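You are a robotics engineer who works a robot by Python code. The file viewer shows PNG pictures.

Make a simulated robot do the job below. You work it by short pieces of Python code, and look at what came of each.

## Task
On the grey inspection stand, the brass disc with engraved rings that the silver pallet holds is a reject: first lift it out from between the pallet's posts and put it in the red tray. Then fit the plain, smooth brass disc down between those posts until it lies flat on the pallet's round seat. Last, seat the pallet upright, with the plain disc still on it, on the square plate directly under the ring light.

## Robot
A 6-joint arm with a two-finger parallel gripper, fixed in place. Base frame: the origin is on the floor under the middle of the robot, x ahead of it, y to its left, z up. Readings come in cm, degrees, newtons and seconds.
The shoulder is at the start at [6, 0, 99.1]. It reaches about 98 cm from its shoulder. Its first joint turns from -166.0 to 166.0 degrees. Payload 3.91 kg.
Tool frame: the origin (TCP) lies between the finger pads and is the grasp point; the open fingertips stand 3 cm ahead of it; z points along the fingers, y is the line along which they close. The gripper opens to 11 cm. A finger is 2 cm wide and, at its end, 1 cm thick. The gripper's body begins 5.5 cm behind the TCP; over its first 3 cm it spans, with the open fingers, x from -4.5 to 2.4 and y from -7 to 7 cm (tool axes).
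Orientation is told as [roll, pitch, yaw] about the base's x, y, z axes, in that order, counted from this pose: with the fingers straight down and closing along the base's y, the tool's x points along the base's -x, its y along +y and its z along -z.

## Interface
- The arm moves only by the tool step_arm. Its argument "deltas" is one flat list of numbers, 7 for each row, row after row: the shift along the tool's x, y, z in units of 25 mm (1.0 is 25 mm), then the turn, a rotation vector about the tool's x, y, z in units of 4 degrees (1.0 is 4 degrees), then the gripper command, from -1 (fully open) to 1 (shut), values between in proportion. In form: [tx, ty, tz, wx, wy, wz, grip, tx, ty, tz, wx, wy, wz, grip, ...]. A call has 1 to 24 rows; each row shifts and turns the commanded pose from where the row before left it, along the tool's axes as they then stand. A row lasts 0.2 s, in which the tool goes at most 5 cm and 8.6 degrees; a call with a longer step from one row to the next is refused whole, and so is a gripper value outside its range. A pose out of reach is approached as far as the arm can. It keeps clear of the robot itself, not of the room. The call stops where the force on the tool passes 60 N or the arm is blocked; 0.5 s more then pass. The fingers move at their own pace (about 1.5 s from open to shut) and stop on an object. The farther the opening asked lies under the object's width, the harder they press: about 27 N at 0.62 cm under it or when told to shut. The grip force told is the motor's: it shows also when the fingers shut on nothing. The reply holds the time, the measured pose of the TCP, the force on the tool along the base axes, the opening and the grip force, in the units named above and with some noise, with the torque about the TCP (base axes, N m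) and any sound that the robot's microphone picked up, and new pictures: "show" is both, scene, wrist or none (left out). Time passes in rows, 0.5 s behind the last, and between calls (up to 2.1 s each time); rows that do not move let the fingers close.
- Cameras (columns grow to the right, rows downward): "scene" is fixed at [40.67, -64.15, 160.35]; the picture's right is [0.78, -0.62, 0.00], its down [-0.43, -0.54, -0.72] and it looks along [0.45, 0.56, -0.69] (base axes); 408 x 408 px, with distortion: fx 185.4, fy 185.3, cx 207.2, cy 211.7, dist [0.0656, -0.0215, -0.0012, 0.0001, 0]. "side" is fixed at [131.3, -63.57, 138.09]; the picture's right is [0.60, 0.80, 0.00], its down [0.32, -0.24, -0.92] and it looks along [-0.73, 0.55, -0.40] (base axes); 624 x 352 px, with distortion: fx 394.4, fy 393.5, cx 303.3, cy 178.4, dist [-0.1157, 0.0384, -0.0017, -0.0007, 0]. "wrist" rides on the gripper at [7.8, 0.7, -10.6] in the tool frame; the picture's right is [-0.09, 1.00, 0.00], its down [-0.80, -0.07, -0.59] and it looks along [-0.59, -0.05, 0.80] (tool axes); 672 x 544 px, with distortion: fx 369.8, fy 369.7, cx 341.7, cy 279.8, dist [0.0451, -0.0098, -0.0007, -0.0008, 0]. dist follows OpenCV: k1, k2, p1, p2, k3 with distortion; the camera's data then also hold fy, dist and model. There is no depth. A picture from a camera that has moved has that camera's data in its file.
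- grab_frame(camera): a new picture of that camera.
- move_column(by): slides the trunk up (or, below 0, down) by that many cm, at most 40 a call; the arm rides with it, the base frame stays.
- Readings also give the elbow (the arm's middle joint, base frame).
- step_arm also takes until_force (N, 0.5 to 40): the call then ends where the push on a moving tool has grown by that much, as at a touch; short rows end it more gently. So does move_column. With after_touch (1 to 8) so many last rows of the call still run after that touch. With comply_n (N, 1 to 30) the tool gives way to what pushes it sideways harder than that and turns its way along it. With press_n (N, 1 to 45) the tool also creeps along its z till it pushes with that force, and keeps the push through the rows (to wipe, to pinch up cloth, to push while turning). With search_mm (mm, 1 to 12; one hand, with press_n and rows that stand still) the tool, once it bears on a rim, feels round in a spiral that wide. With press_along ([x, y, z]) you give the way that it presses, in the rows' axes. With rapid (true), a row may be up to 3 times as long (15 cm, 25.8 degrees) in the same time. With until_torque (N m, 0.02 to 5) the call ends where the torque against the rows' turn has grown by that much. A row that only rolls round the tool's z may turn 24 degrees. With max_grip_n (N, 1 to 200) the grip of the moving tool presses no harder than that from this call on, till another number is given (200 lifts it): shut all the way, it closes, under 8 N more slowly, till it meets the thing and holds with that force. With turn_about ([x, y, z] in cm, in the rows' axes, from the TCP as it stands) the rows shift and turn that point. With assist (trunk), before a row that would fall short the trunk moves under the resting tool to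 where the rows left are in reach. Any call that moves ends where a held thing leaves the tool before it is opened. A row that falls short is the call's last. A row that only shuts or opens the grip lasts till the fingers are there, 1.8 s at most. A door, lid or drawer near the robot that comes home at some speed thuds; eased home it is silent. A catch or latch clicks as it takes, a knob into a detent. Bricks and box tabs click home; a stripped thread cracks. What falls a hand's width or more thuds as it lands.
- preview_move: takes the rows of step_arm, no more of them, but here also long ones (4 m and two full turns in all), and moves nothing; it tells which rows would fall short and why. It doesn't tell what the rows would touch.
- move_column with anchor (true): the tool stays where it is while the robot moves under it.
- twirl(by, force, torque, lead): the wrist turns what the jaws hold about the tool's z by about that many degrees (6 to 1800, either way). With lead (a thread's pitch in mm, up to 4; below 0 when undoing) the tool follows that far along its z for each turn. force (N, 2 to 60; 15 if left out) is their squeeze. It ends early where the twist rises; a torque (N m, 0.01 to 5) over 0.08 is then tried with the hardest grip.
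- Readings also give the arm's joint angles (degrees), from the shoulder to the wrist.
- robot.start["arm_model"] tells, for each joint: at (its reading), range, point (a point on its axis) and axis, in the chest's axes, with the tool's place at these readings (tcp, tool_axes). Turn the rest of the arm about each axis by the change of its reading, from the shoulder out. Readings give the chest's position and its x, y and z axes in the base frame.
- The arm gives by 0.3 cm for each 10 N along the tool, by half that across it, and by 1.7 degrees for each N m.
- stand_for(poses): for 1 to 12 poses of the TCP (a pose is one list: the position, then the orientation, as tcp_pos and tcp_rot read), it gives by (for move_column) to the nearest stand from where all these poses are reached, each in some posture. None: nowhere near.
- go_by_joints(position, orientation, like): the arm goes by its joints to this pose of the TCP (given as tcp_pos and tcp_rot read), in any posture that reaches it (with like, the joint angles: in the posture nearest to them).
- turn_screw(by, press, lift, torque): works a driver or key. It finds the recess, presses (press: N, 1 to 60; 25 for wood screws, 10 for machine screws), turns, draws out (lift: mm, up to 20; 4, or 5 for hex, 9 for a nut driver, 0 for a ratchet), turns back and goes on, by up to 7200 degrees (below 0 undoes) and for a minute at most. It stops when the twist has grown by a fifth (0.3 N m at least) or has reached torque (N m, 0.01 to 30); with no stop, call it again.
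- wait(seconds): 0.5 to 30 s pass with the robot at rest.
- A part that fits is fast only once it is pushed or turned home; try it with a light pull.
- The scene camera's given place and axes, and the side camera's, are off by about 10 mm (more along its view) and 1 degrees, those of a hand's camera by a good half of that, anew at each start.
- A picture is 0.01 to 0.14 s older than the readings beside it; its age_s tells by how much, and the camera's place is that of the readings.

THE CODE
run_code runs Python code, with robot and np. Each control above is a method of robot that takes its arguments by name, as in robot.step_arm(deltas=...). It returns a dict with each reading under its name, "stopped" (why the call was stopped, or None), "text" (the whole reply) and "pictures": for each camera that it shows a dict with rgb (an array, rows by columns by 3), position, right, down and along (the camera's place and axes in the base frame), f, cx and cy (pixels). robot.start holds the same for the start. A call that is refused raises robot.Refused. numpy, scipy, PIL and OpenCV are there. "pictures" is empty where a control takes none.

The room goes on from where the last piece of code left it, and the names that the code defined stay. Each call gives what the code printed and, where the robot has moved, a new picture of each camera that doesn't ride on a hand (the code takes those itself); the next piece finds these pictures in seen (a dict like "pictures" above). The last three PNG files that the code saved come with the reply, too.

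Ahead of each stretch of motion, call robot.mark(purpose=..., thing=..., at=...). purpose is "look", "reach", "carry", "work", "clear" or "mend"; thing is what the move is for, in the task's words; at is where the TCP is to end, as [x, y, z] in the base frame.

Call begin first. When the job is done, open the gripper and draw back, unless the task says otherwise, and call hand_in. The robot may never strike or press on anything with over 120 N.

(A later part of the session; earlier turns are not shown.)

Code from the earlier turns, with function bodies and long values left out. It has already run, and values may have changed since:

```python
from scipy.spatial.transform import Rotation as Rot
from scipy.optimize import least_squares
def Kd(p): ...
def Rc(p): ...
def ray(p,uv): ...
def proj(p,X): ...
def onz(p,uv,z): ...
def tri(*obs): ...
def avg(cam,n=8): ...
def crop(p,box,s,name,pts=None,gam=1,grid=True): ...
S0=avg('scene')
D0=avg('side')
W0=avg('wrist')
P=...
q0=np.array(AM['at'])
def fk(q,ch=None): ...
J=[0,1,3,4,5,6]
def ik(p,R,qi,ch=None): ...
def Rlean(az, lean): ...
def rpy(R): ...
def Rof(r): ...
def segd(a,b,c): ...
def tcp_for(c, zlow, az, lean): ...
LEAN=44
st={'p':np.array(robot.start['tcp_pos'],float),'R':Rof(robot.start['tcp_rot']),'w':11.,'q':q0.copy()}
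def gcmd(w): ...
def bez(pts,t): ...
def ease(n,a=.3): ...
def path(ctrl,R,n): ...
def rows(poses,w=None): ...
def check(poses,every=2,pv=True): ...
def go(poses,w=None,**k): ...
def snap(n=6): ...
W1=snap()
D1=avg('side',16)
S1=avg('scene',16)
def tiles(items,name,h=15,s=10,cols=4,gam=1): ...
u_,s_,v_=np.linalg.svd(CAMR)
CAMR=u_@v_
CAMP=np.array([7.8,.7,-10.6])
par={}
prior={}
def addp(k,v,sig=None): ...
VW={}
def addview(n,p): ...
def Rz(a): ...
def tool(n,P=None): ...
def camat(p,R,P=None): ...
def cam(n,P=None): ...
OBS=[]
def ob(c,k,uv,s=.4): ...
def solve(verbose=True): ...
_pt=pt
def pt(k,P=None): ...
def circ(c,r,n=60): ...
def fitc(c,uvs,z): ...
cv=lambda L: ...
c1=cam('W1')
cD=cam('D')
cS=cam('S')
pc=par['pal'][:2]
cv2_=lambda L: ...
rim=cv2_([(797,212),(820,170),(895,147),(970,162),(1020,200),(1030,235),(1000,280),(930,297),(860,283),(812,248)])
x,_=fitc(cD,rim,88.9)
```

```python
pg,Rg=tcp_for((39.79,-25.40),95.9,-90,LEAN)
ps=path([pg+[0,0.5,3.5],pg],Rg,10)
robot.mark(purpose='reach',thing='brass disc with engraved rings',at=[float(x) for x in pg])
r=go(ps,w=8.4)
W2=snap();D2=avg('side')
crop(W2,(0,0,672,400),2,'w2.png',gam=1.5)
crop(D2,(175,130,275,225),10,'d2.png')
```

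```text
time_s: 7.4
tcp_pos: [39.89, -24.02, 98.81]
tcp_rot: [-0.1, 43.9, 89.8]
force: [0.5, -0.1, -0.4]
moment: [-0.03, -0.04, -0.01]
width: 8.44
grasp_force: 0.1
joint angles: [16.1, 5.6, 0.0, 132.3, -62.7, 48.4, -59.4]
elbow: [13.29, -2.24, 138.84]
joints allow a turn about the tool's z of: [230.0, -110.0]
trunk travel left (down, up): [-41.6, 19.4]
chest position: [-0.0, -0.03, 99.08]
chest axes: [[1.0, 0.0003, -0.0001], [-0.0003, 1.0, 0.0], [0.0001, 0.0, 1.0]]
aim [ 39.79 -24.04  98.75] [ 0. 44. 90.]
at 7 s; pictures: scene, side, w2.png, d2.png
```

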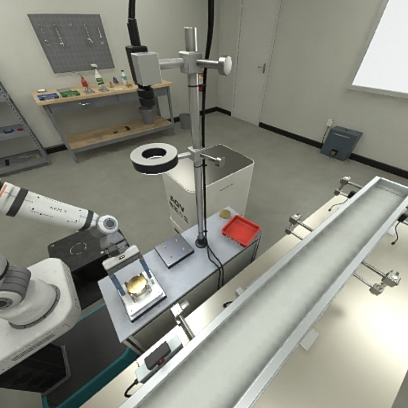

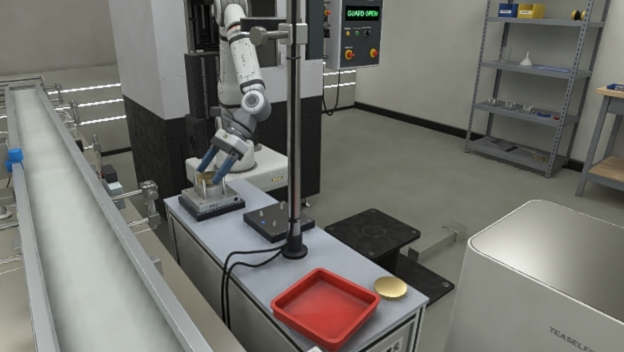

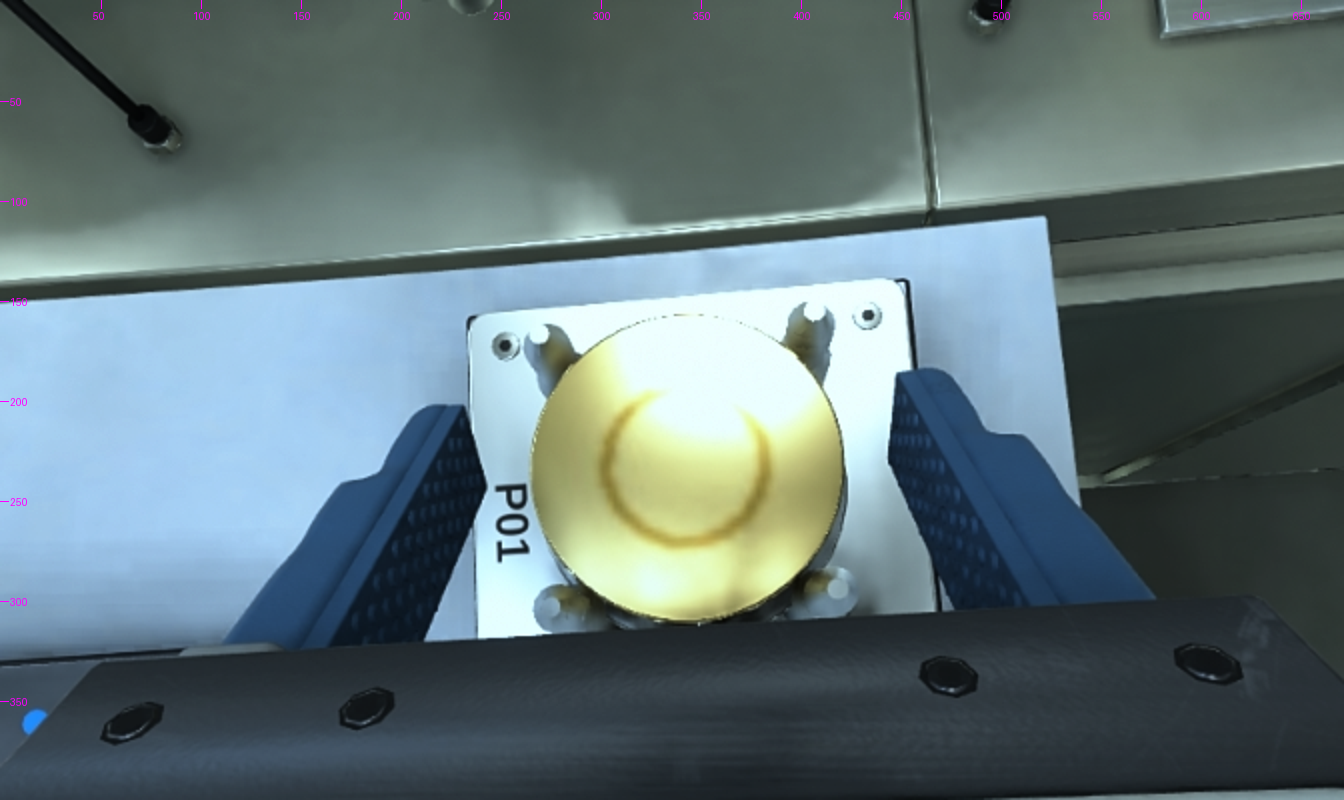

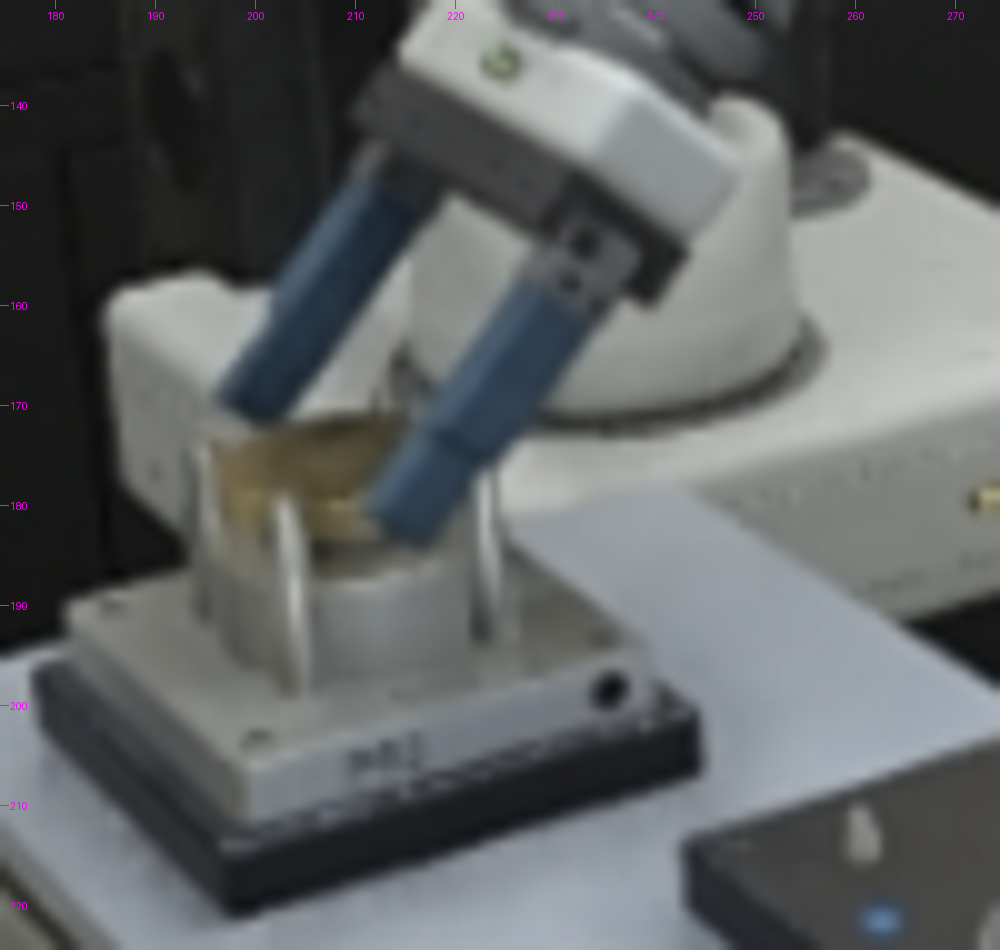

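```python
addview('W2',W2)
def blob(p,uv,r=4,mode='dark'):
    uv=np.array(uv,float);im=p['rgb'].astype(float)
    g={'dark':-im.mean(2),'bright':im.mean(2),'blue':im[...,2]-im[...,0]}[mode]
    Y,X=np.mgrid[:g.shape[0],:g.shape[1]]
    for i in range(6):
        m=(X-uv[0])**2+(Y-uv[1])**2<=r*r;v=g[m];w=np.clip((v-v.min())/(v.max()-v.min())-.45,0,.3)
        uv=np.array([(X[m]*w).sum(),(Y[m]*w).sum()])/w.sum()
    return uv
it=[(W2,blob(W2,(252.5,172.5),5)),(W2,blob(W2,(433.5,157),5)),(W2,(269,167)),(W2,(407,156)),(W2,(274,303.5)),(W2,(418.7,293.7)),(W2,(522.8,107.3)),(W2,(18,361)),
(W2,(231.8,201.8)),(W2,(243,243)),(W2,(447.5,186)),(W2,(443.5,229.8))]
tiles(it,'t.png',gam=2)
```

```text
at 7 s; pictures: t.png
```

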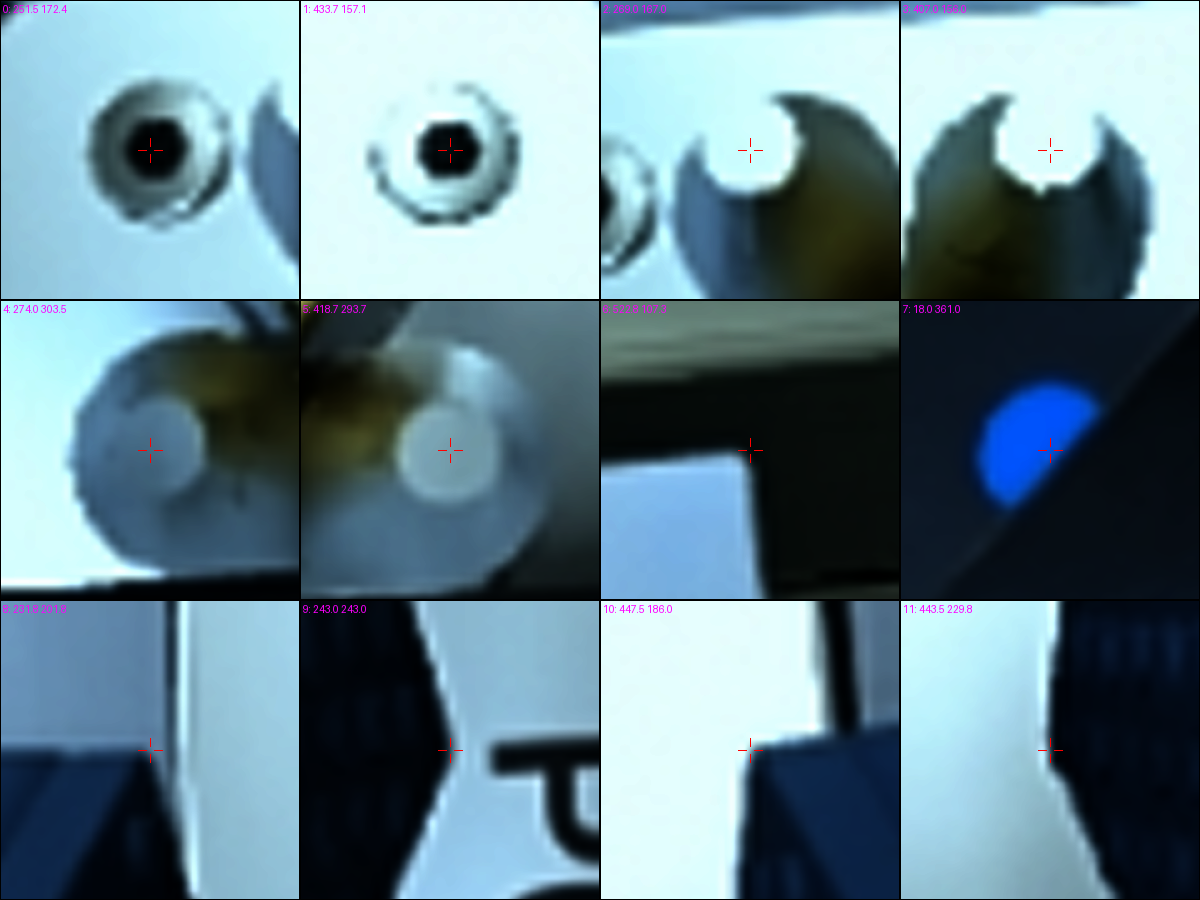

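```python
for k,uv,s in [(('pscrew',1,-1),(252.1,172.2),.3),(('pscrew',-1,-1),(433.6,157),.3),(('post',1,-1),(269,166.4),.4),(('post',-1,-1),(406.8,155.1),.4),(('post',1,1),(274.4,303.2),.4),(('post',-1,1),(418.5,294),.4),
 (('stand',-1,-1),(522.6,107.3),.7),(('blue',0,-1),(18,361.5),.6),(('tip','W2',1,-1,0),(231.6,201.6),.6),(('tip','W2',-1,-1,0),(243.2,243),.6),(('tip','W2',1,1,0),(447.5,185.8),.6),(('tip','W2',-1,1,0),(443.3,230.4),.6)]: ob('W2',k,uv,s)
ob('D',('tip','W2',-1,-1,.7),(217,184.5),.7);ob('D',('tip','W2',1,-1,.3),(210.7,180.3),.7);ob('D',('tip','W2',1,1,.5),(195.7,169),.7)
solve()
from scipy.ndimage import map_coordinates, gaussian_filter
def edgepts(c,C,r,dr=.25,angs=None):
    im=c['rgb'].astype(float);out=[]
    for a in (np.arange(0,360,5) if angs is None else angs):
        rr=np.linspace(r-dr,r+dr,61);X=np.array(C)+np.outer(rr,[np.cos(np.radians(a)),np.sin(np.radians(a)),0]);uv=proj(c,X)
        v=np.array([map_coordinates(im[...,k],uv.T[::-1],order=1) for k in range(3)])
        g=np.linalg.norm(gaussian_filter(v,(0,2),order=(0,1)),axis=0);i=g[3:-3].argmax()+3;out.append(uv[i])
    return np.array(out)
def fitr(c,uvs,z):
    X=np.array([onz(c,uv,z)[:2] for uv in uvs]);s=least_squares(lambda x:np.linalg.norm(X-x[:2],axis=1)-x[2],[*X.mean(0),3])
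    s=least_squares(lambda x:np.linalg.norm(X-x[:2],axis=1)-x[2],s.x,loss='cauchy',f_scale=.02);return s.x,np.median(abs(s.fun)).round(3)
c1,c2=cam('W1'),cam('W2');pc=par['pal'][:2]
e2=edgepts(c2,[*pc,96.9],3.17,.15);e1=cv([(241,410),(262,305),(322,216),(400,158),(733,182),(812,275),(840,390),(822,510),(760,608),(650,678),(540,696),(420,672),(320,603),(260,510)])
for z in (96.5,96.7,96.9,97.1): print(z,*fitr(c1,e1,z),*fitr(c2,e2,z))
print(pt(('tip','W2',-1,1,0)),pt(('tip','W2',-1,-1,0)))
```

```text
rms 0.49623318181135007
cW [-0.73 -0.02 -0.22  0.42 -0.15  0.49] +- [0.05 0.03 0.08 0.15 0.1  0.08]
cS [0.87 0.06 1.08 0.69 0.29 0.04] +- [0.5  0.49 0.51 0.4  0.34 0.27]
cD [ 0.37  0.08 -0.1  -0.19 -0.25  0.22] +- [0.37 0.4  0.52 0.28 0.24 0.13]
vW0 [-0.02 -0.   -0.02  0.01  0.06 -0.03] +- [0.06 0.06 0.06 0.1  0.11 0.11]
vW1 [ 0.04  0.01  0.03  0.03 -0.    0.  ] +- [0.04 0.04 0.05 0.1  0.09 0.09]
pal [ 39.81 -25.38  92.02   0.13] +- [0.05 0.06 0.1  0.12]
palg [4.99 2.75 5.4 ] +- [0.02 0.01 0.06]
pl [ 59.38 -16.25  90.09  -0.01] +- [0.07 0.06 0.11 0.17]
plg [6.63 5.59 4.49 3.09 1.38] +- [0.04 0.02 0.02 0.03 0.04]
src [ 39.84 -25.42   0.16] +- [0.06 0.08 0.26]
stand [ 27.97  99.99 -35.06  -9.    87.83  -0.02] +- [0.18 0.24 0.2  0.26 0.19 0.24]
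fing [0.97 3.01 0.07] +- [0.01 0.05 0.02]
plg2 [6.27 5.29 3.08] +- [0.05 0.02 0.03]
srcg [ 6.66  6.86 89.94] +- [0.05 0.05 0.15]
vW2 [-0.01 -0.01 -0.01  0.04 -0.   -0.03] +- [0.04 0.05 0.05 0.1  0.09 0.09]
96.5 [ 39.79 -25.54   3.22] 0.017 [ 39.82 -25.51   3.24] 0.015
96.7 [ 39.79 -25.46   3.19] 0.017 [ 39.81 -25.46   3.2 ] 0.015
96.9 [ 39.78 -25.38   3.16] 0.017 [ 39.81 -25.41   3.16] 0.015
97.1 [ 39.78 -25.3    3.14] 0.017 [ 39.8  -25.35   3.11] 0.015
[ 35.59 -25.4   95.95] [ 44.17 -25.42  95.96]
at 7 s; pictures: none, as the robot has not moved
```

```python
r=go([(st['p'],st['R'])],w=0)
W3=snap()
if 5.9<r['width']<6.6:
    robot.mark(purpose='carry',thing='brass disc with engraved rings',at=[88.4,-25.6,91.1])
    r=go(path([pg+[0,0,3.5]],Rg,6))
    W4=snap();D4=avg('side')
    crop(W4,(0,0,672,400),2,'w2.png',gam=1.5)
    crop(D4,(175,120,275,225),10,'d2.png')
```

```text
time_s: 8.7
tcp_pos: [39.81, -24.02, 98.7]
tcp_rot: [-0.1, 43.9, 89.8]
force: [-0.8, -0.9, 1.4]
mean force: [-0.01, -0.06, 0.44]
moment: [-0.03, -0.03, 0.0]
width: 6.32
grasp_force: 27.0
joint angles: [16.1, 5.7, 0.0, 132.3, -62.8, 48.4, -59.3]
elbow: [13.09, -2.12, 138.4]
joints allow a turn about the tool's z of: [230.0, -110.0]
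trunk travel left (down, up): [-41.6, 19.4]
chest position: [-0.01, -0.03, 99.08]
chest axes: [[1.0, 0.0002, 0.0], [-0.0002, 1.0, 0.0], [0.0, 0.0, 1.0]]
aim [ 39.79 -24.04  98.75] [ 0. 44. 90.]
time_s: 10.2
tcp_pos: [39.88, -24.02, 102.34]
tcp_rot: [-0.1, 43.8, 89.8]
force: [-0.5, 0.3, -2.5]
moment: [0.05, 0.03, 0.0]
width: 6.33
grasp_force: 26.7
joint angles: [16.2, 2.1, 0.0, 129.7, -58.2, 51.4, -66.5]
elbow: [11.04, -1.44, 139.08]
joints allow a turn about the tool's z of: [230.0, -100.0]
trunk travel left (down, up): [-41.6, 19.4]
chest position: [0.01, -0.04, 99.08]
chest axes: [[1.0, 0.0002, -0.0002], [-0.0002, 1.0, 0.0001], [0.0002, -0.0001, 1.0]]
aim [ 39.79 -24.04 102.25] [ 0. 44. 90.]
at 10 s; pictures: scene, side, w2.png, d2.png
```

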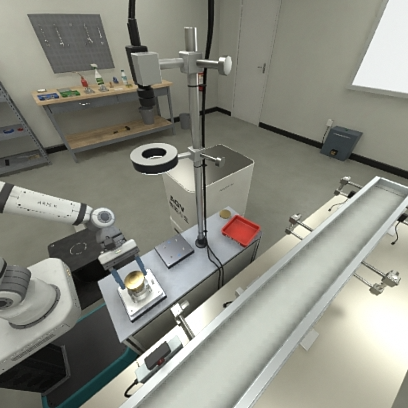

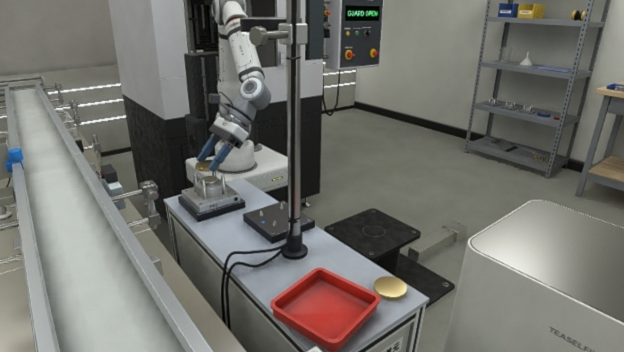

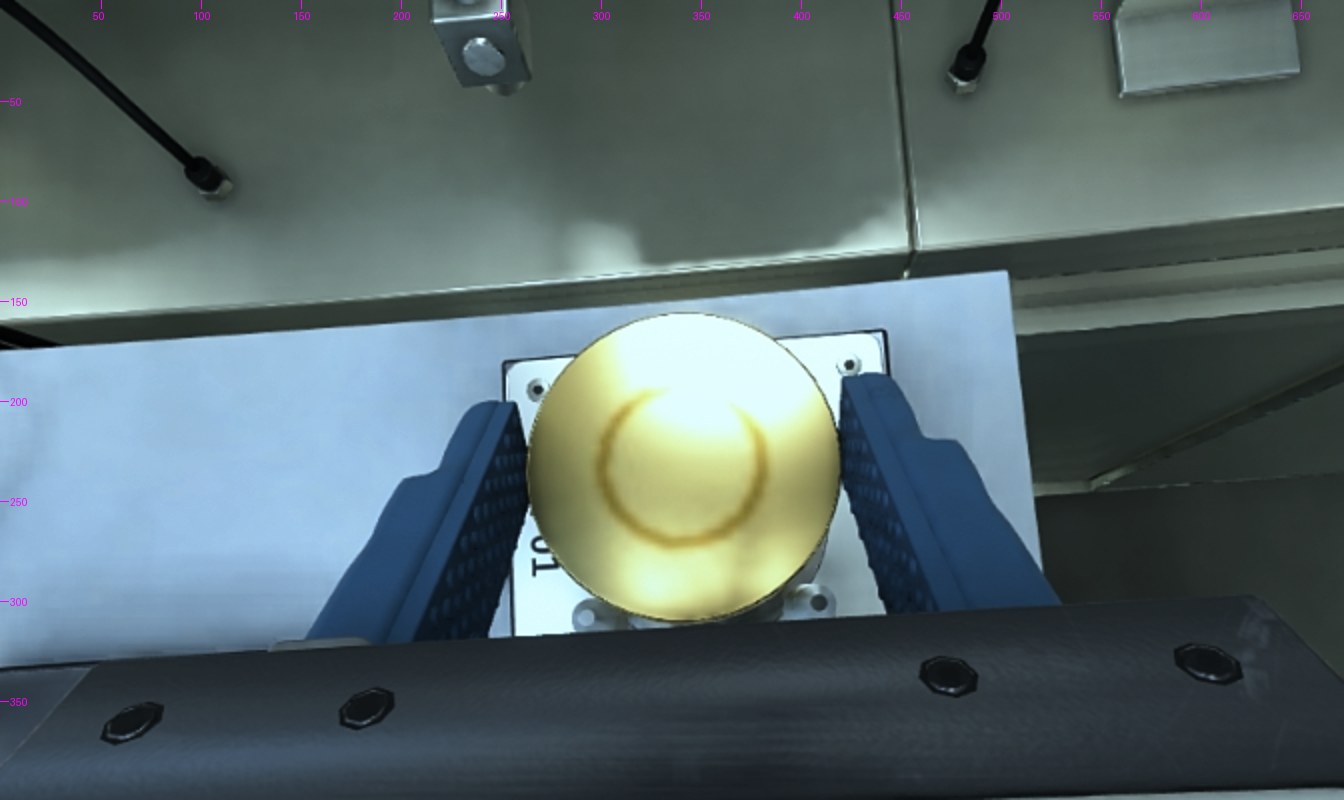

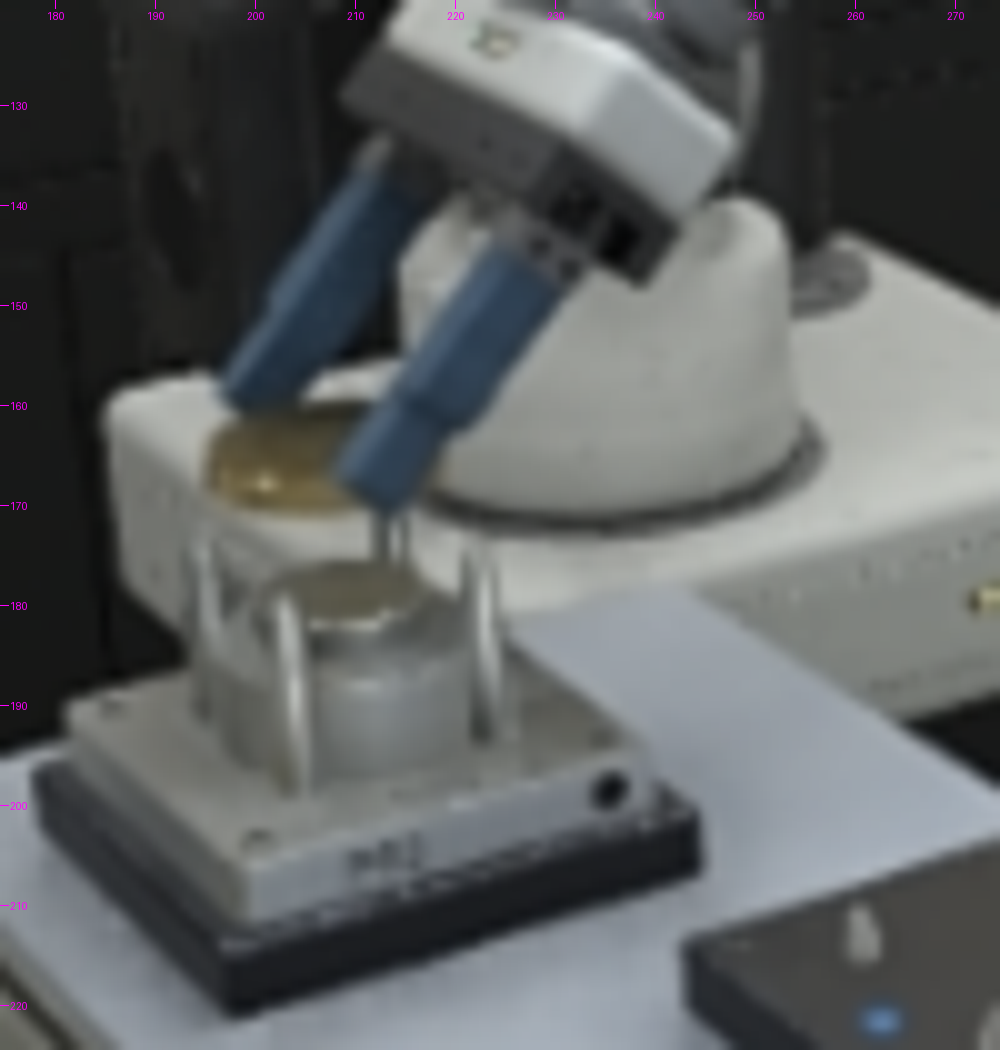

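```python
cS=cam('S');cD=cam('D')
pts=fk(q0)[2];a,b=pts[4],pts[5];d=(b-a)/np.linalg.norm(b-a)
for X,Y in [(440,205),(565,378),(250,270),(400,460),(50,340),(215,548),(520,165),(725,270),(640,345)]:
    r_=ray(cS,(X/7-.5,60+Y/7-.5));n=np.cross(r_,d);n/=np.linalg.norm(n)
    t=np.linalg.lstsq(np.c_[d,-r_],cS['position']-b,rcond=None)[0]
    print(round((cS['position']-b)@n,2),round(t[0],1))
for u in (286.3,299.7):
    r_=ray(cD,(u,100));r2=r_[:2]/np.linalg.norm(r_[:2]);print('pole side',np.cross(np.r_[r2,0],np.r_[np.array([71.7,-20.3])-cD['position'][:2],0])[2])
print(tri((cS,(195,154)),(cD,(292.5,33))), onz(cam('W0'),(108,233.5),88.5), fitc(cam('W0'),[(84,228),(90,219),(102,216),(118,222),(129,236),(126,247),(114,251.5)],88.7))
inner=cv2_([(130,312),(250,222),(390,115),(450,112),(600,190),(790,282),(795,325),(680,450),(560,575),(470,580),(300,470),(120,355)])
outer=cv2_([(95,318),(250,198),(385,97),(455,97),(640,182),(820,275),(835,320),(710,460),(570,598),(470,607),(280,488),(85,365)])
for nm,L in (('in',inner),('out',outer)):
    X=np.array([onz(cD,uv,91)[:2] for uv in L])
    s=least_squares(lambda x:abs((X-x[:2])@Rz(x[2])[:2,:2]).max(1)-x[3],[91,-27.5,12,6.7]);print(nm,s.x,s.fun)
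print([onz(cD,uv,88.1) for uv in cv2_([(420,172),(170,375),(760,368)])])
```

```text
-3.23 -5.7
3.52 -5.6
-3.29 -13.4
3.83 -13.5
-3.33 -20.5
4.04 -21.2
-3.58 -1.8
2.25 4.0
3.52 -1.7
pole side -1.2739076414405375
pole side 1.2536706788979046
(array([ 71.29, -20.12, 134.  ]), [0.1, 0.1]) [ 71.75 -20.32  88.5 ] (array([ 71.75, -20.32,   2.88]), np.float64(0.066))
in [ 91.1  -27.46  12.71   6.64] [-0.03  0.01  0.11  0.07 -0.09 -0.07 -0.15  0.06  0.18  0.14 -0.04 -0.18]
out [ 91.12 -27.43  13.06   7.34] [-0.15  0.01  0.03  0.03  0.17 -0.09 -0.15  0.06 -0.02  0.14  0.03 -0.07]
[array([ 82.93, -22.09,  88.1 ]), array([ 85.6 , -32.65,  88.1 ]), array([ 94.71, -20.24,  88.1 ])]
at 10 s; pictures: none, as the robot has not moved
```

```python
POLE=np.array([71.7,-20.3]);RING=np.array([59.3,-16.25,134.5]);TC=np.array([91.1,-27.45]);TA=12.9
def fingpts(w):
    return np.array([[x,s*(w/2+t),z] for x in(-1.1,1.1) for s in(-1,1) for z in np.arange(-5.5,3.1,.25) for t in(0,1 if z>.9 else 1.6)])
FP=fingpts(7.3);res=[]
for az in range(-70,-35,3):
  for u in np.arange(-2,1,.25):
    for v in np.arange(-1,2.6,.25):
        c=TC+Rz(TA)[:2,:2]@[u,v];p,R=tcp_for(c,88.15,az,LEAN);Wc=p-20.5*R[:,2]
        d=np.linalg.norm(Wc-[6,0,99.1]);d2=np.linalg.norm(Wc+[0,0,5]-[6,0,99.1])
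        X=p+FP@R.T;X=X[X[:,2]<91.3];wall=6.6-abs((X[:,:2]-TC)@Rz(TA)[:2,:2]).max()
        pole=segd(np.array([6.,0]),Wc[:2],POLE)-1.26-3.6
        if d2<76.7: res.append((min(wall*2.2,pole),az,u,v,wall,pole,d,d2,*c))
for x in sorted(res)[::-1][:8]: print(np.array(x))
```

```text
[  1.19 -46.     0.     0.75   0.54   1.56  75.99  76.59  90.93 -26.72]
[  1.19 -46.     0.     0.5    0.54   1.36  76.09  76.69  90.99 -26.96]
[  0.89 -43.     0.25   0.75   0.4    1.03  75.78  76.38  91.18 -26.66]
[  0.89 -43.     0.     0.75   0.4    0.94  75.55  76.15  90.93 -26.72]
[  0.89 -43.     0.5    0.75   0.4    1.13  76.    76.6   91.42 -26.61]
[  0.83 -43.     0.25   0.5    0.65   0.83  75.88  76.48  91.23 -26.91]
[  0.73 -43.     0.     0.5    0.56   0.73  75.66  76.26  90.99 -26.96]
[  0.68 -43.    -0.25   0.75   0.31   0.84  75.32  75.93  90.69 -26.77]
at 10 s; pictures: none, as the robot has not moved
```

```python
FP=fingpts(7.1)
for lean in (44,47,48):
  res=[]
  for az in range(-70,-35,2):
    for u in np.arange(-2,1,.2):
      for v in np.arange(-1,2.6,.2):
        c=TC+Rz(TA)[:2,:2]@[u,v];p,R=tcp_for(c,88.15,az,lean);Wc=p-20.5*R[:,2]
        d=np.linalg.norm(Wc-[6,0,99.1]);d2=np.linalg.norm(Wc+[0,0,4]-[6,0,99.1])
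        X=p+FP@R.T;X=X[X[:,2]<91.2];wall=6.6-abs((X[:,:2]-TC)@Rz(TA)[:2,:2]).max()
        pole=segd(np.array([6.,0]),Wc[:2],POLE)-1.26-3.6
        if d2<76.7: res.append((min(wall*3.5,pole),az,u,v,wall,pole,d,d2,*c))
  print(lean)
  for x in sorted(res)[::-1][:4]: print(np.array(x))
for lean,az,c in [(47,-52,(90.85,-26.3)),(47,-56,(90.85,-26.3)),(47,-60,(90.85,-26.3))]:
    p,R=tcp_for(c,93,az,lean)
    print(np.linalg.norm(p-20.5*R[:,2]-[6,0,99.1]),robot.preview_move(deltas=rows([(np.array([70,-5,102.]),Rlean(-70,44)),(p,R)])[0])['text'])
```

```text
44
[  1.68 -46.     0.2    0.8    0.55   1.68  76.15  76.6   91.12 -26.63]
[  1.6  -46.    -0.     0.8    0.55   1.6   75.97  76.42  90.92 -26.67]
[  1.59 -48.    -0.     1.     0.45   2.17  76.2   76.65  90.88 -26.48]
[  1.52 -46.     0.2    0.6    0.75   1.52  76.23  76.68  91.16 -26.82]
47
[  2.4  -50.     0.2    0.2    0.69   2.48  76.27  76.68  91.25 -27.21]
[  2.4  -50.     0.2    0.4    0.69   2.64  76.19  76.6   91.21 -27.02]
[  2.38 -48.     0.6    0.4    0.76   2.38  76.2   76.61  91.6  -26.93]
[  2.32 -50.     0.2    0.6    0.66   2.81  76.11  76.52  91.16 -26.82]
48
[  2.86 -50.     0.4    0.4    0.82   2.88  76.13  76.52  91.4  -26.97]
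[  2.72 -50.     0.4    0.2    0.86   2.72  76.21  76.6   91.45 -27.17]
[  2.55 -50.     0.4   -0.     0.86   2.55  76.29  76.68  91.49 -27.36]
[  2.5  -48.     0.8    0.4    0.71   2.61  76.13  76.52  91.79 -26.88]
76.60757905788446 every row is in reach
77.40325934571206 every row is in reach
78.2620271641504 would fall short: row 2 (row 2: the arm is stretched; short by 1.4 cm and 0.0 degrees; no clear posture reaches the last pose from here; it does with the tool turned by [10.0, -18.0, 22.0] degrees about the base axes; with assist the robot looks for a place from which the rows are in reach)
at 10 s; pictures: scene, side
```

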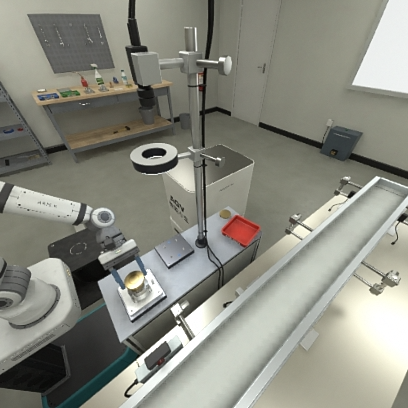

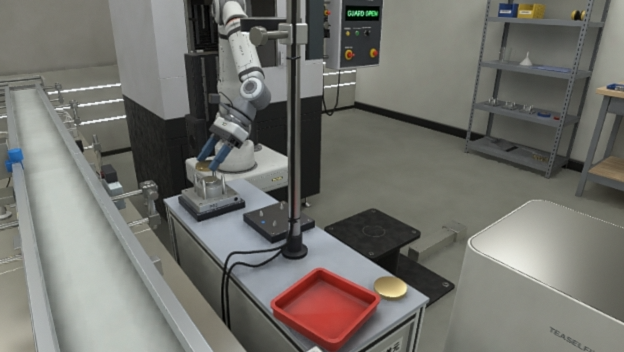

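```python
def handpts(w=6.4,disc=True):
    L=[[x,y,z] for x in(-2.4,0,2.4) for y in np.linspace(-7.3,7.3,9) for z in(-5.5,-8,-10.5)]+[[-4.5,y,z] for y in(-2.5,0,2.5) for z in(-5.5,-8,-11)]
    L+=[[x,y,z] for x in(6,9.8) for y in(-1.5,3) for z in(-9,-13)]+[[4.3*np.cos(a),4.3*np.sin(a),z] for a in np.linspace(0,6.28,12) for z in(-12,-15,-18,-21)]
    L=np.r_[L,fingpts(w)[::3]]
    if disc: L=np.r_[L,np.array([-1,0,3.])+circ([0,0,0],3.2,24)@Rlean(0,LEAN)]
    return L
def check2(poses,every=2,H=None):
    H=handpts() if H is None else H;q=st['q'];pp=st['p']
    for i,(p,R) in enumerate(poses):
        qn,e=ik(p,R,q);pts=fk(qn)[2];X=p+H@R.T
        m=abs((X[:,:2]-TC)@Rz(TA)[:2,:2]).max(1);rim=np.hypot(np.maximum(abs(m-6.98)-.38,0),np.maximum(X[:,2]-91,0)).min()
        if i%every==0 or i==len(poses)-1: print(i,p,qn[J].round(0),'e%.2f dq%.0f d%.1f'%(e,abs(qn-q).max(),np.linalg.norm(p-pp)),'arm-pole %.1f hand-pole %.1f rim %.1f ring %.1f'%(segd(pts[3][:2],pts[5][:2],POLE)-4.9,np.linalg.norm(X[:,:2]-POLE,axis=1).min()-1.3,rim,min(segd(pts[1],pts[3],RING),segd(pts[4],pts[5],RING),segd(pts[5],p,RING))-11))
        q=qn;pp=p
    return q
pT,RT=tcp_for((91.18,-26.9),88.15,-50,47)
pM=np.array([59.5,-9.5,102.]);RM=Rlean(-75,44)
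sv=dict(st)
psA=path([[44,-17,102.7],[51,-11.5,102.5],pM],RM,12);q=check2(psA);print(robot.preview_move(deltas=rows(psA)[0])['text'])
st.update(p=pM,R=RM,q=q)
psB=path([[76,-5.5,100.5],[86,-11,97.5],pT+[0,0,4.5]],RT,22);q=check2(psB)
st.update(p=psB[-1][0],R=RT,q=q);check2(path([pT],RT,5),1)
st.update(sv)
```

```text
0 [ 40.01 -23.68 102.27] [ 16.   2. 130. -59.  52. -66.] e0.00 dq1 d0.4 arm-pole 28.7 hand-pole 23.1 rim 35.9 ring 15.9
2 [ 41.9  -20.94 102.41] [ 11.   3. 129. -57.  54. -65.] e0.00 dq3 d2.1 arm-pole 28.4 hand-pole 21.4 rim 33.8 ring 15.7
4 [ 45.86 -16.67 102.5 ] [  4.   6. 125. -55.  56. -64.] e0.00 dq3 d3.0 arm-pole 27.6 hand-pole 18.6 rim 29.8 ring 15.6
6 [ 50.67 -13.11 102.42] [ -1.  11. 118. -54.  58. -65.] e0.00 dq3 d3.0 arm-pole 26.6 hand-pole 16.0 rim 25.3 ring 15.6
8 [ 55.92 -10.58 102.2 ] [ -4.  17. 110. -53.  59. -67.] e0.00 dq4 d2.8 arm-pole 25.4 hand-pole 12.4 rim 20.7 ring 15.3
10 [ 59.1   -9.6  102.02] [ -5.  20. 105. -53.  59. -69.] e0.00 dq2 d1.2 arm-pole 24.5 hand-pole 10.8 rim 18.0 ring 14.9
11 [ 59.5  -9.5 102. ] [ -5.  21. 105. -53.  59. -69.] e0.00 dq1 d0.4 arm-pole 24.3 hand-pole 10.6 rim 18.0 ring 14.8
every row is in reach
0 [ 59.69  -9.45 101.98] [ -5.  21. 104. -53.  59. -70.] e0.00 dq0 d0.2 arm-pole 24.3 hand-pole 10.5 rim 17.8 ring 14.8
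2 [ 61.22  -9.11 101.84] [ -5.  23. 102. -53.  59. -71.] e0.00 dq2 d1.0 arm-pole 23.9 hand-pole 9.6 rim 16.8 ring 14.7
4 [ 64.32  -8.58 101.5 ] [ -5.  26.  97. -53.  59. -73.] e0.00 dq3 d1.8 arm-pole 23.1 hand-pole 8.0 rim 15.1 ring 14.3
6 [ 68.97  -8.23 100.89] [ -5.  32.  89. -53.  58. -77.] e0.00 dq4 d2.5 arm-pole 21.8 hand-pole 6.5 rim 13.7 ring 13.7
8 [ 74.08  -8.7  100.05] [ -4.  38.  79. -52.  57. -82.] e0.00 dq5 d2.6 arm-pole 20.2 hand-pole 5.9 rim 11.9 ring 12.9
10 [ 78.91 -10.31  99.06] [ -2.  45.  69. -51.  56. -89.] e0.00 dq5 d2.6 arm-pole 18.0 hand-pole 6.0 rim 9.2 ring 12.0
12 [ 83.11 -13.17  97.99] [  0.  51.  59. -49.  54. -97.] e0.00 dq5 d2.6 arm-pole 14.9 hand-pole 5.3 rim 5.7 ring 11.1
14 [ 86.4  -17.07  96.97] [   4.   57.   49.  -46.   52. -105.] e0.00 dq5 d2.6 arm-pole 11.0 hand-pole 5.4 rim 3.2 ring 10.6
16 [ 88.58 -21.15  96.15] [   7.   63.   39.  -43.   50. -114.] e0.00 dq4 d2.2 arm-pole 7.0 hand-pole 4.6 rim 2.2 ring 10.9
18 [ 89.69 -24.06  95.67] [   9.   67.   32.  -39.   50. -121.] e0.00 dq3 d1.4 arm-pole 4.3 hand-pole 5.3 rim 2.1 ring 11.7
20 [ 90.15 -25.55  95.45] [  11.   69.   28.  -37.   50. -125.] e0.00 dq2 d0.6 arm-pole 2.9 hand-pole 5.2 rim 3.1 ring 12.3
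21 [ 90.21 -25.74  95.43] [  11.   69.   27.  -37.   50. -125.] e0.00 dq1 d0.2 arm-pole 2.7 hand-pole 5.1 rim 3.1 ring 12.4
0 [ 90.21 -25.74  95.  ] [  11.   69.   28.  -37.   50. -125.] e0.00 dq1 d0.4 arm-pole 2.7 hand-pole 5.1 rim 2.9 ring 12.6
1 [ 90.21 -25.74  93.82] [  11.   70.   29.  -38.   49. -124.] e0.00 dq1 d1.2 arm-pole 2.7 hand-pole 5.1 rim 2.4 ring 13.1
2 [ 90.21 -25.74  92.53] [  11.   70.   30.  -39.   47. -122.] e0.00 dq1 d1.3 arm-pole 2.7 hand-pole 5.1 rim 1.7 ring 13.6
3 [ 90.21 -25.74  91.36] [  11.   70.   31.  -40.   46. -121.] e0.00 dq1 d1.2 arm-pole 2.7 hand-pole 5.1 rim 0.8 ring 14.2
4 [ 90.21 -25.74  90.93] [  11.   70.   32.  -40.   46. -121.] e0.00 dq0 d0.4 arm-pole 2.7 hand-pole 5.1 rim 0.4 ring 14.4
at 10 s; pictures: scene, side
```

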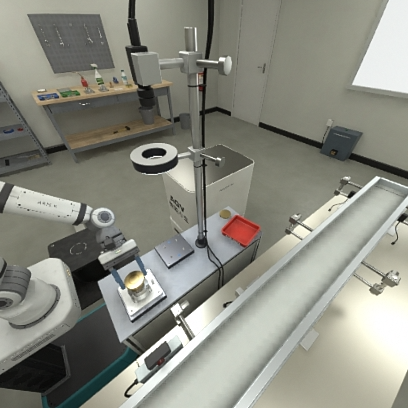

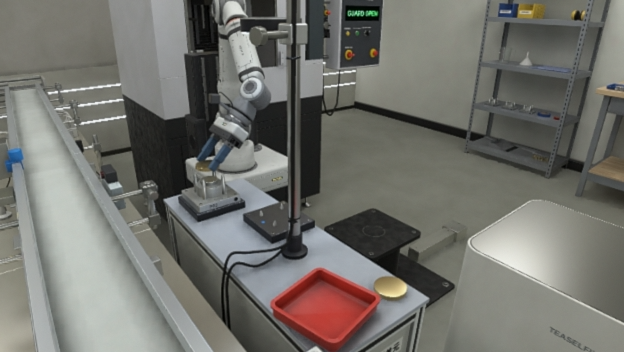

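```python
robot.mark(purpose='carry',thing='brass disc with engraved rings',at=[float(x) for x in pT])
r=go(psA)
W5=snap()
crop(W5,(0,0,672,400),2,'w5.png')
if not r['stopped'] and r['width']>6:
    pv=robot.preview_move(deltas=rows(psB)[0])['text'];print(pv)
    if 'every row' in pv:
        r=go(psB)
        W6=snap();D6=avg('side');S6=avg('scene')
        crop(W6,(0,0,672,400),2,'w6.png')
        crop(D6,(240,100,460,352),4,'d6.png')
```

```text
time_s: 13.1
tcp_pos: [59.6, -9.13, 102.06]
tcp_rot: [0.1, 44.0, 105.1]
force: [-0.6, 0.3, -2.3]
moment: [0.02, 0.0, -0.01]
width: 6.33
grasp_force: 27.0
joint angles: [-5.1, 20.9, 0.0, 104.4, -52.9, 59.2, -69.6]
elbow: [23.93, 1.55, 135.39]
joints allow a turn about the tool's z of: [240.0, -100.0]
trunk travel left (down, up): [-41.6, 19.4]
chest position: [0.02, -0.02, 99.08]
chest axes: [[1.0, 0.0002, -0.0003], [-0.0002, 1.0, -0.0001], [0.0003, 0.0001, 1.0]]
aim [ 59.5  -9.5 102. ] [  0.  44. 105.]
every row is in reach
time_s: 18.5
tcp_pos: [90.17, -25.76, 95.52]
tcp_rot: [-0.2, 46.8, 129.8]
force: [0.4, -1.2, -3.5]
moment: [0.01, 0.04, 0.01]
width: 6.33
grasp_force: 26.8
joint angles: [10.8, 69.1, 0.0, 27.1, -36.6, 50.4, -125.4]
elbow: [43.81, -7.4, 109.78]
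joints allow a turn about the tool's z of: [290.0, -40.0]
trunk travel left (down, up): [-41.6, 19.4]
chest position: [0.03, -0.04, 99.08]
chest axes: [[1.0, 0.0001, -0.0004], [-0.0001, 1.0, 0.0001], [0.0004, -0.0001, 1.0]]
aim [ 90.21 -25.74  95.43] [ -0.  47. 130.]
at 19 s; pictures: scene, side, w5.png, w6.png, d6.png
```

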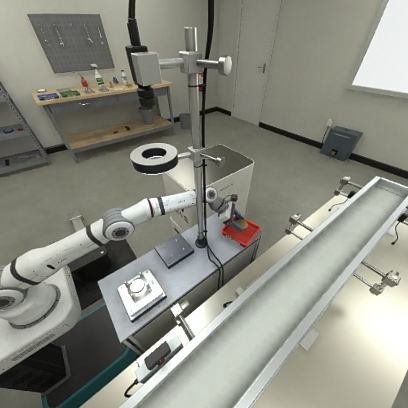

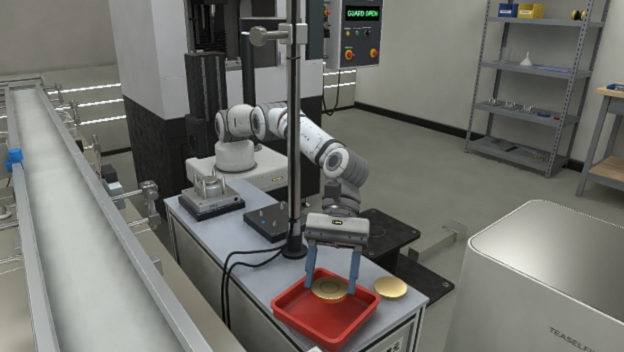

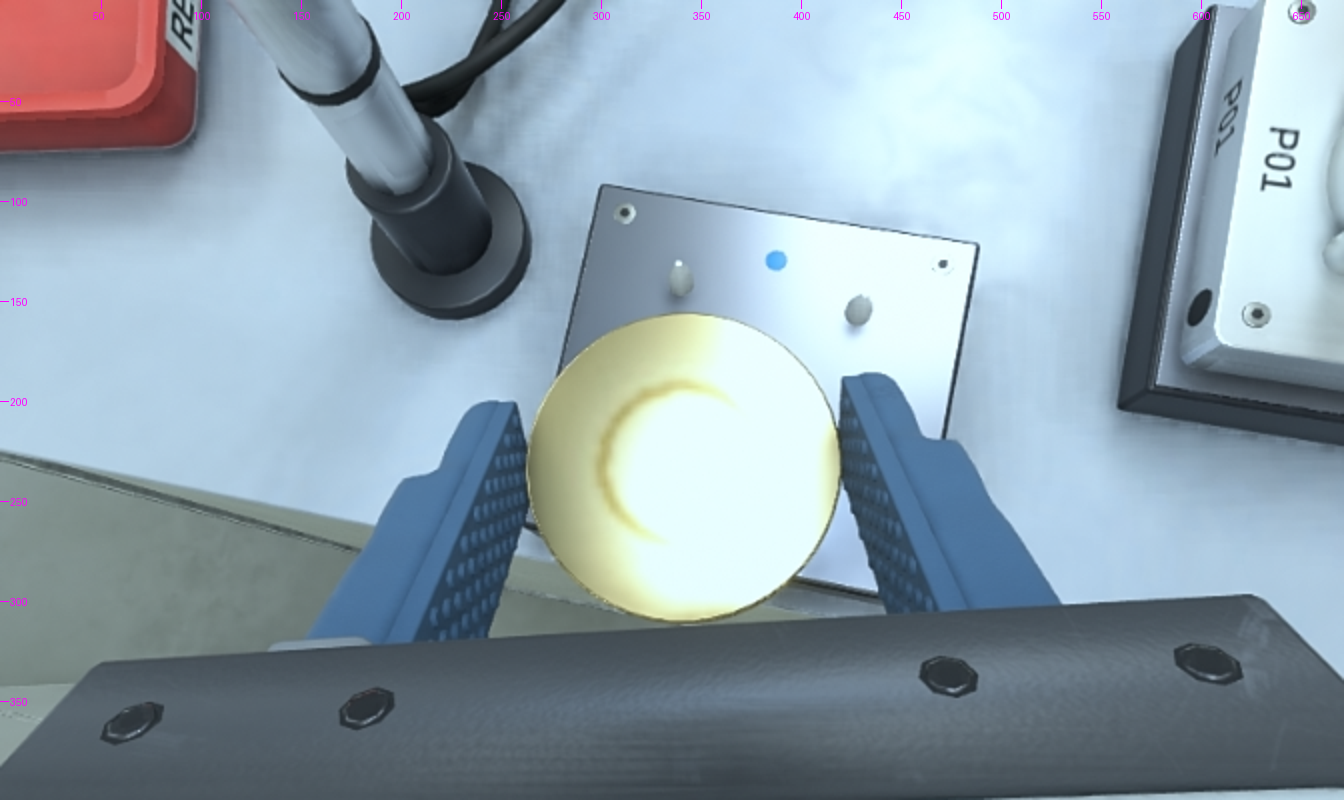

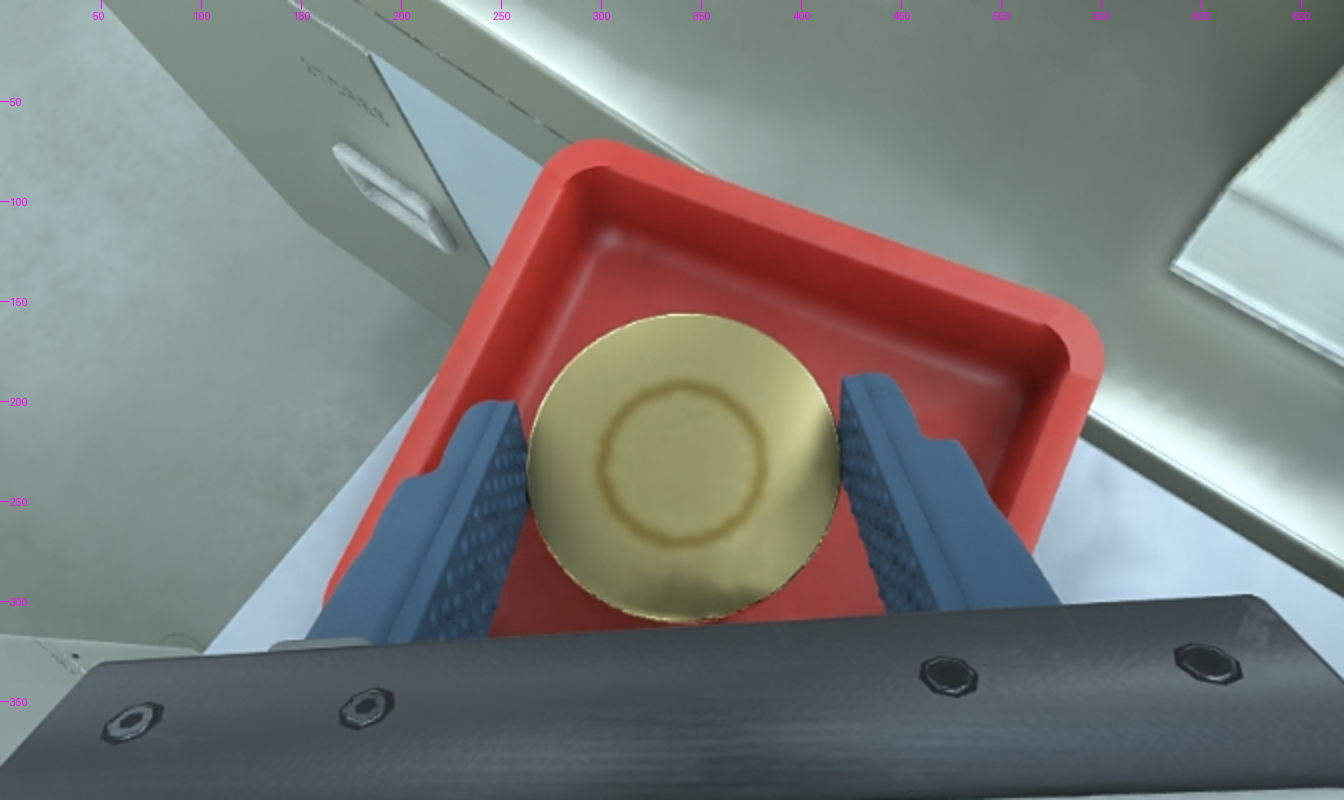

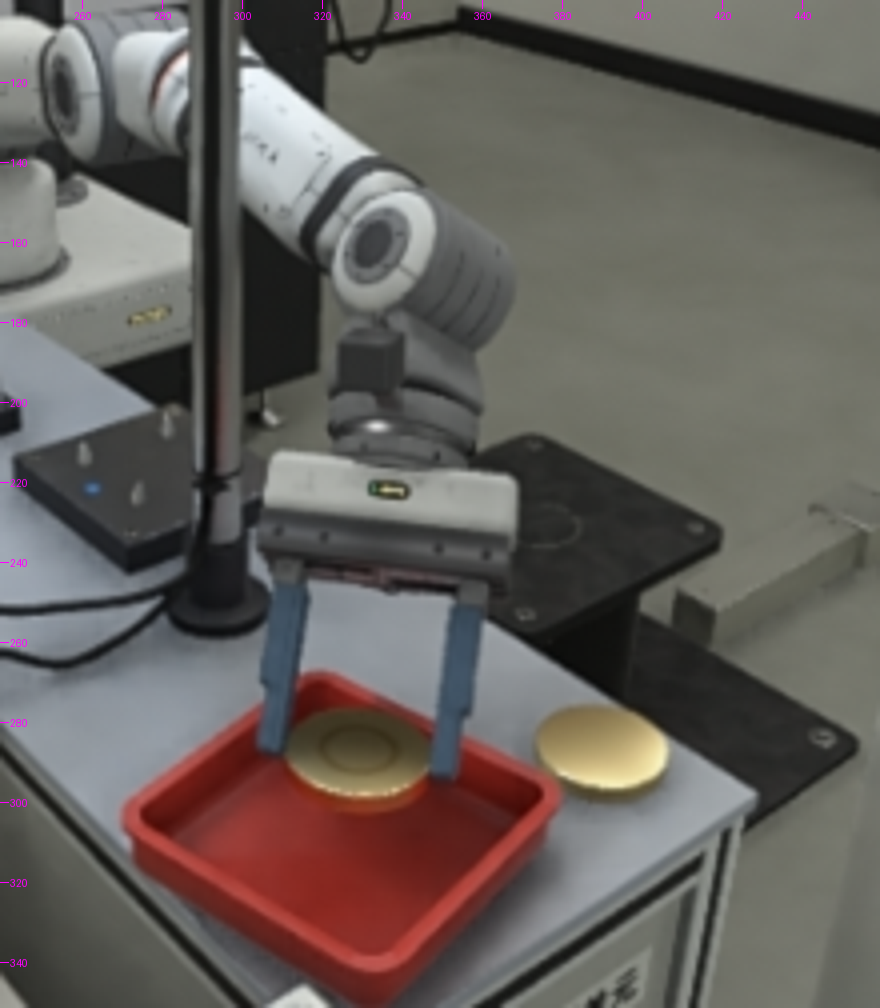

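```python
for n,p in [('W1',W1),('W2',W2),('W3',W3),('W4',W4),('W5',W5),('W6',W6)]:
    Rr=(CAMR.T@Rc(p)).T;print(n,p['tp'],p['position']-Rr@CAMP,rpy(Rr))
print(fk(st['q'])[0])
addview('W5',W5);addview('W6',W6);prior['vW5']=(np.zeros(6),np.array([.15]*3+[.2]*3))
c6=cam('W6')
inner=np.array([(540,215),(490,315),(455,385),(640,175),(800,232),(1020,312),(1060,395),(1030,465),(1012,515)])/2-.5
outer=np.array([(530,195),(440,370),(340,560),(660,153),(850,222),(1040,288),(1095,395),(1040,540)])/2-.5
for L in (inner,outer):
    X=np.array([onz(c6,uv,91)[:2] for uv in L]);print(abs((X-TC)@Rz(TA)[:2,:2]).max(1))
cD=cam('D');cD['rgb']=D0['rgb'];p_,R_=tool('W0')
crop(cD,(330,0,395,85),12,'a.png',pts=proj(cD,[p_+R_@[x,y,z] for x,ys in[(-4.5,(-2.5,0,2.5)),(-2.4,(-7,7))] for y in ys for z in(-5.5,-8.5)]),gam=.7)
```

```text
W1 [ 39.8  -18.77 106.76] [ 39.93 -18.63 106.96] [-0.13 43.85 89.72]
W2 [ 39.89 -24.02  98.81] [ 39.95 -23.87  98.75] [-0.15 43.73 89.64]
W3 [ 39.81 -24.02  98.7 ] [ 40.09 -23.97  98.77] [-0.08 43.76 89.74]
W4 [ 39.88 -24.02 102.34] [ 40.08 -23.95 102.23] [-0.12 43.76 89.78]
W5 [ 59.6   -9.13 102.06] [ 59.81  -9.2  101.95] [  0.12  43.95 105.1 ]
W6 [ 90.17 -25.76  95.52] [ 90.4  -25.66  95.4 ] [ -0.27  46.91 129.86]
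[ 90.19 -25.68  95.59]
[6.68 6.68 6.67 6.7  6.74 6.7  6.83 6.79 6.83]
[7.16 7.2  7.23 7.45 7.43 7.44 7.55 7.59]
at 19 s; pictures: a.png
```

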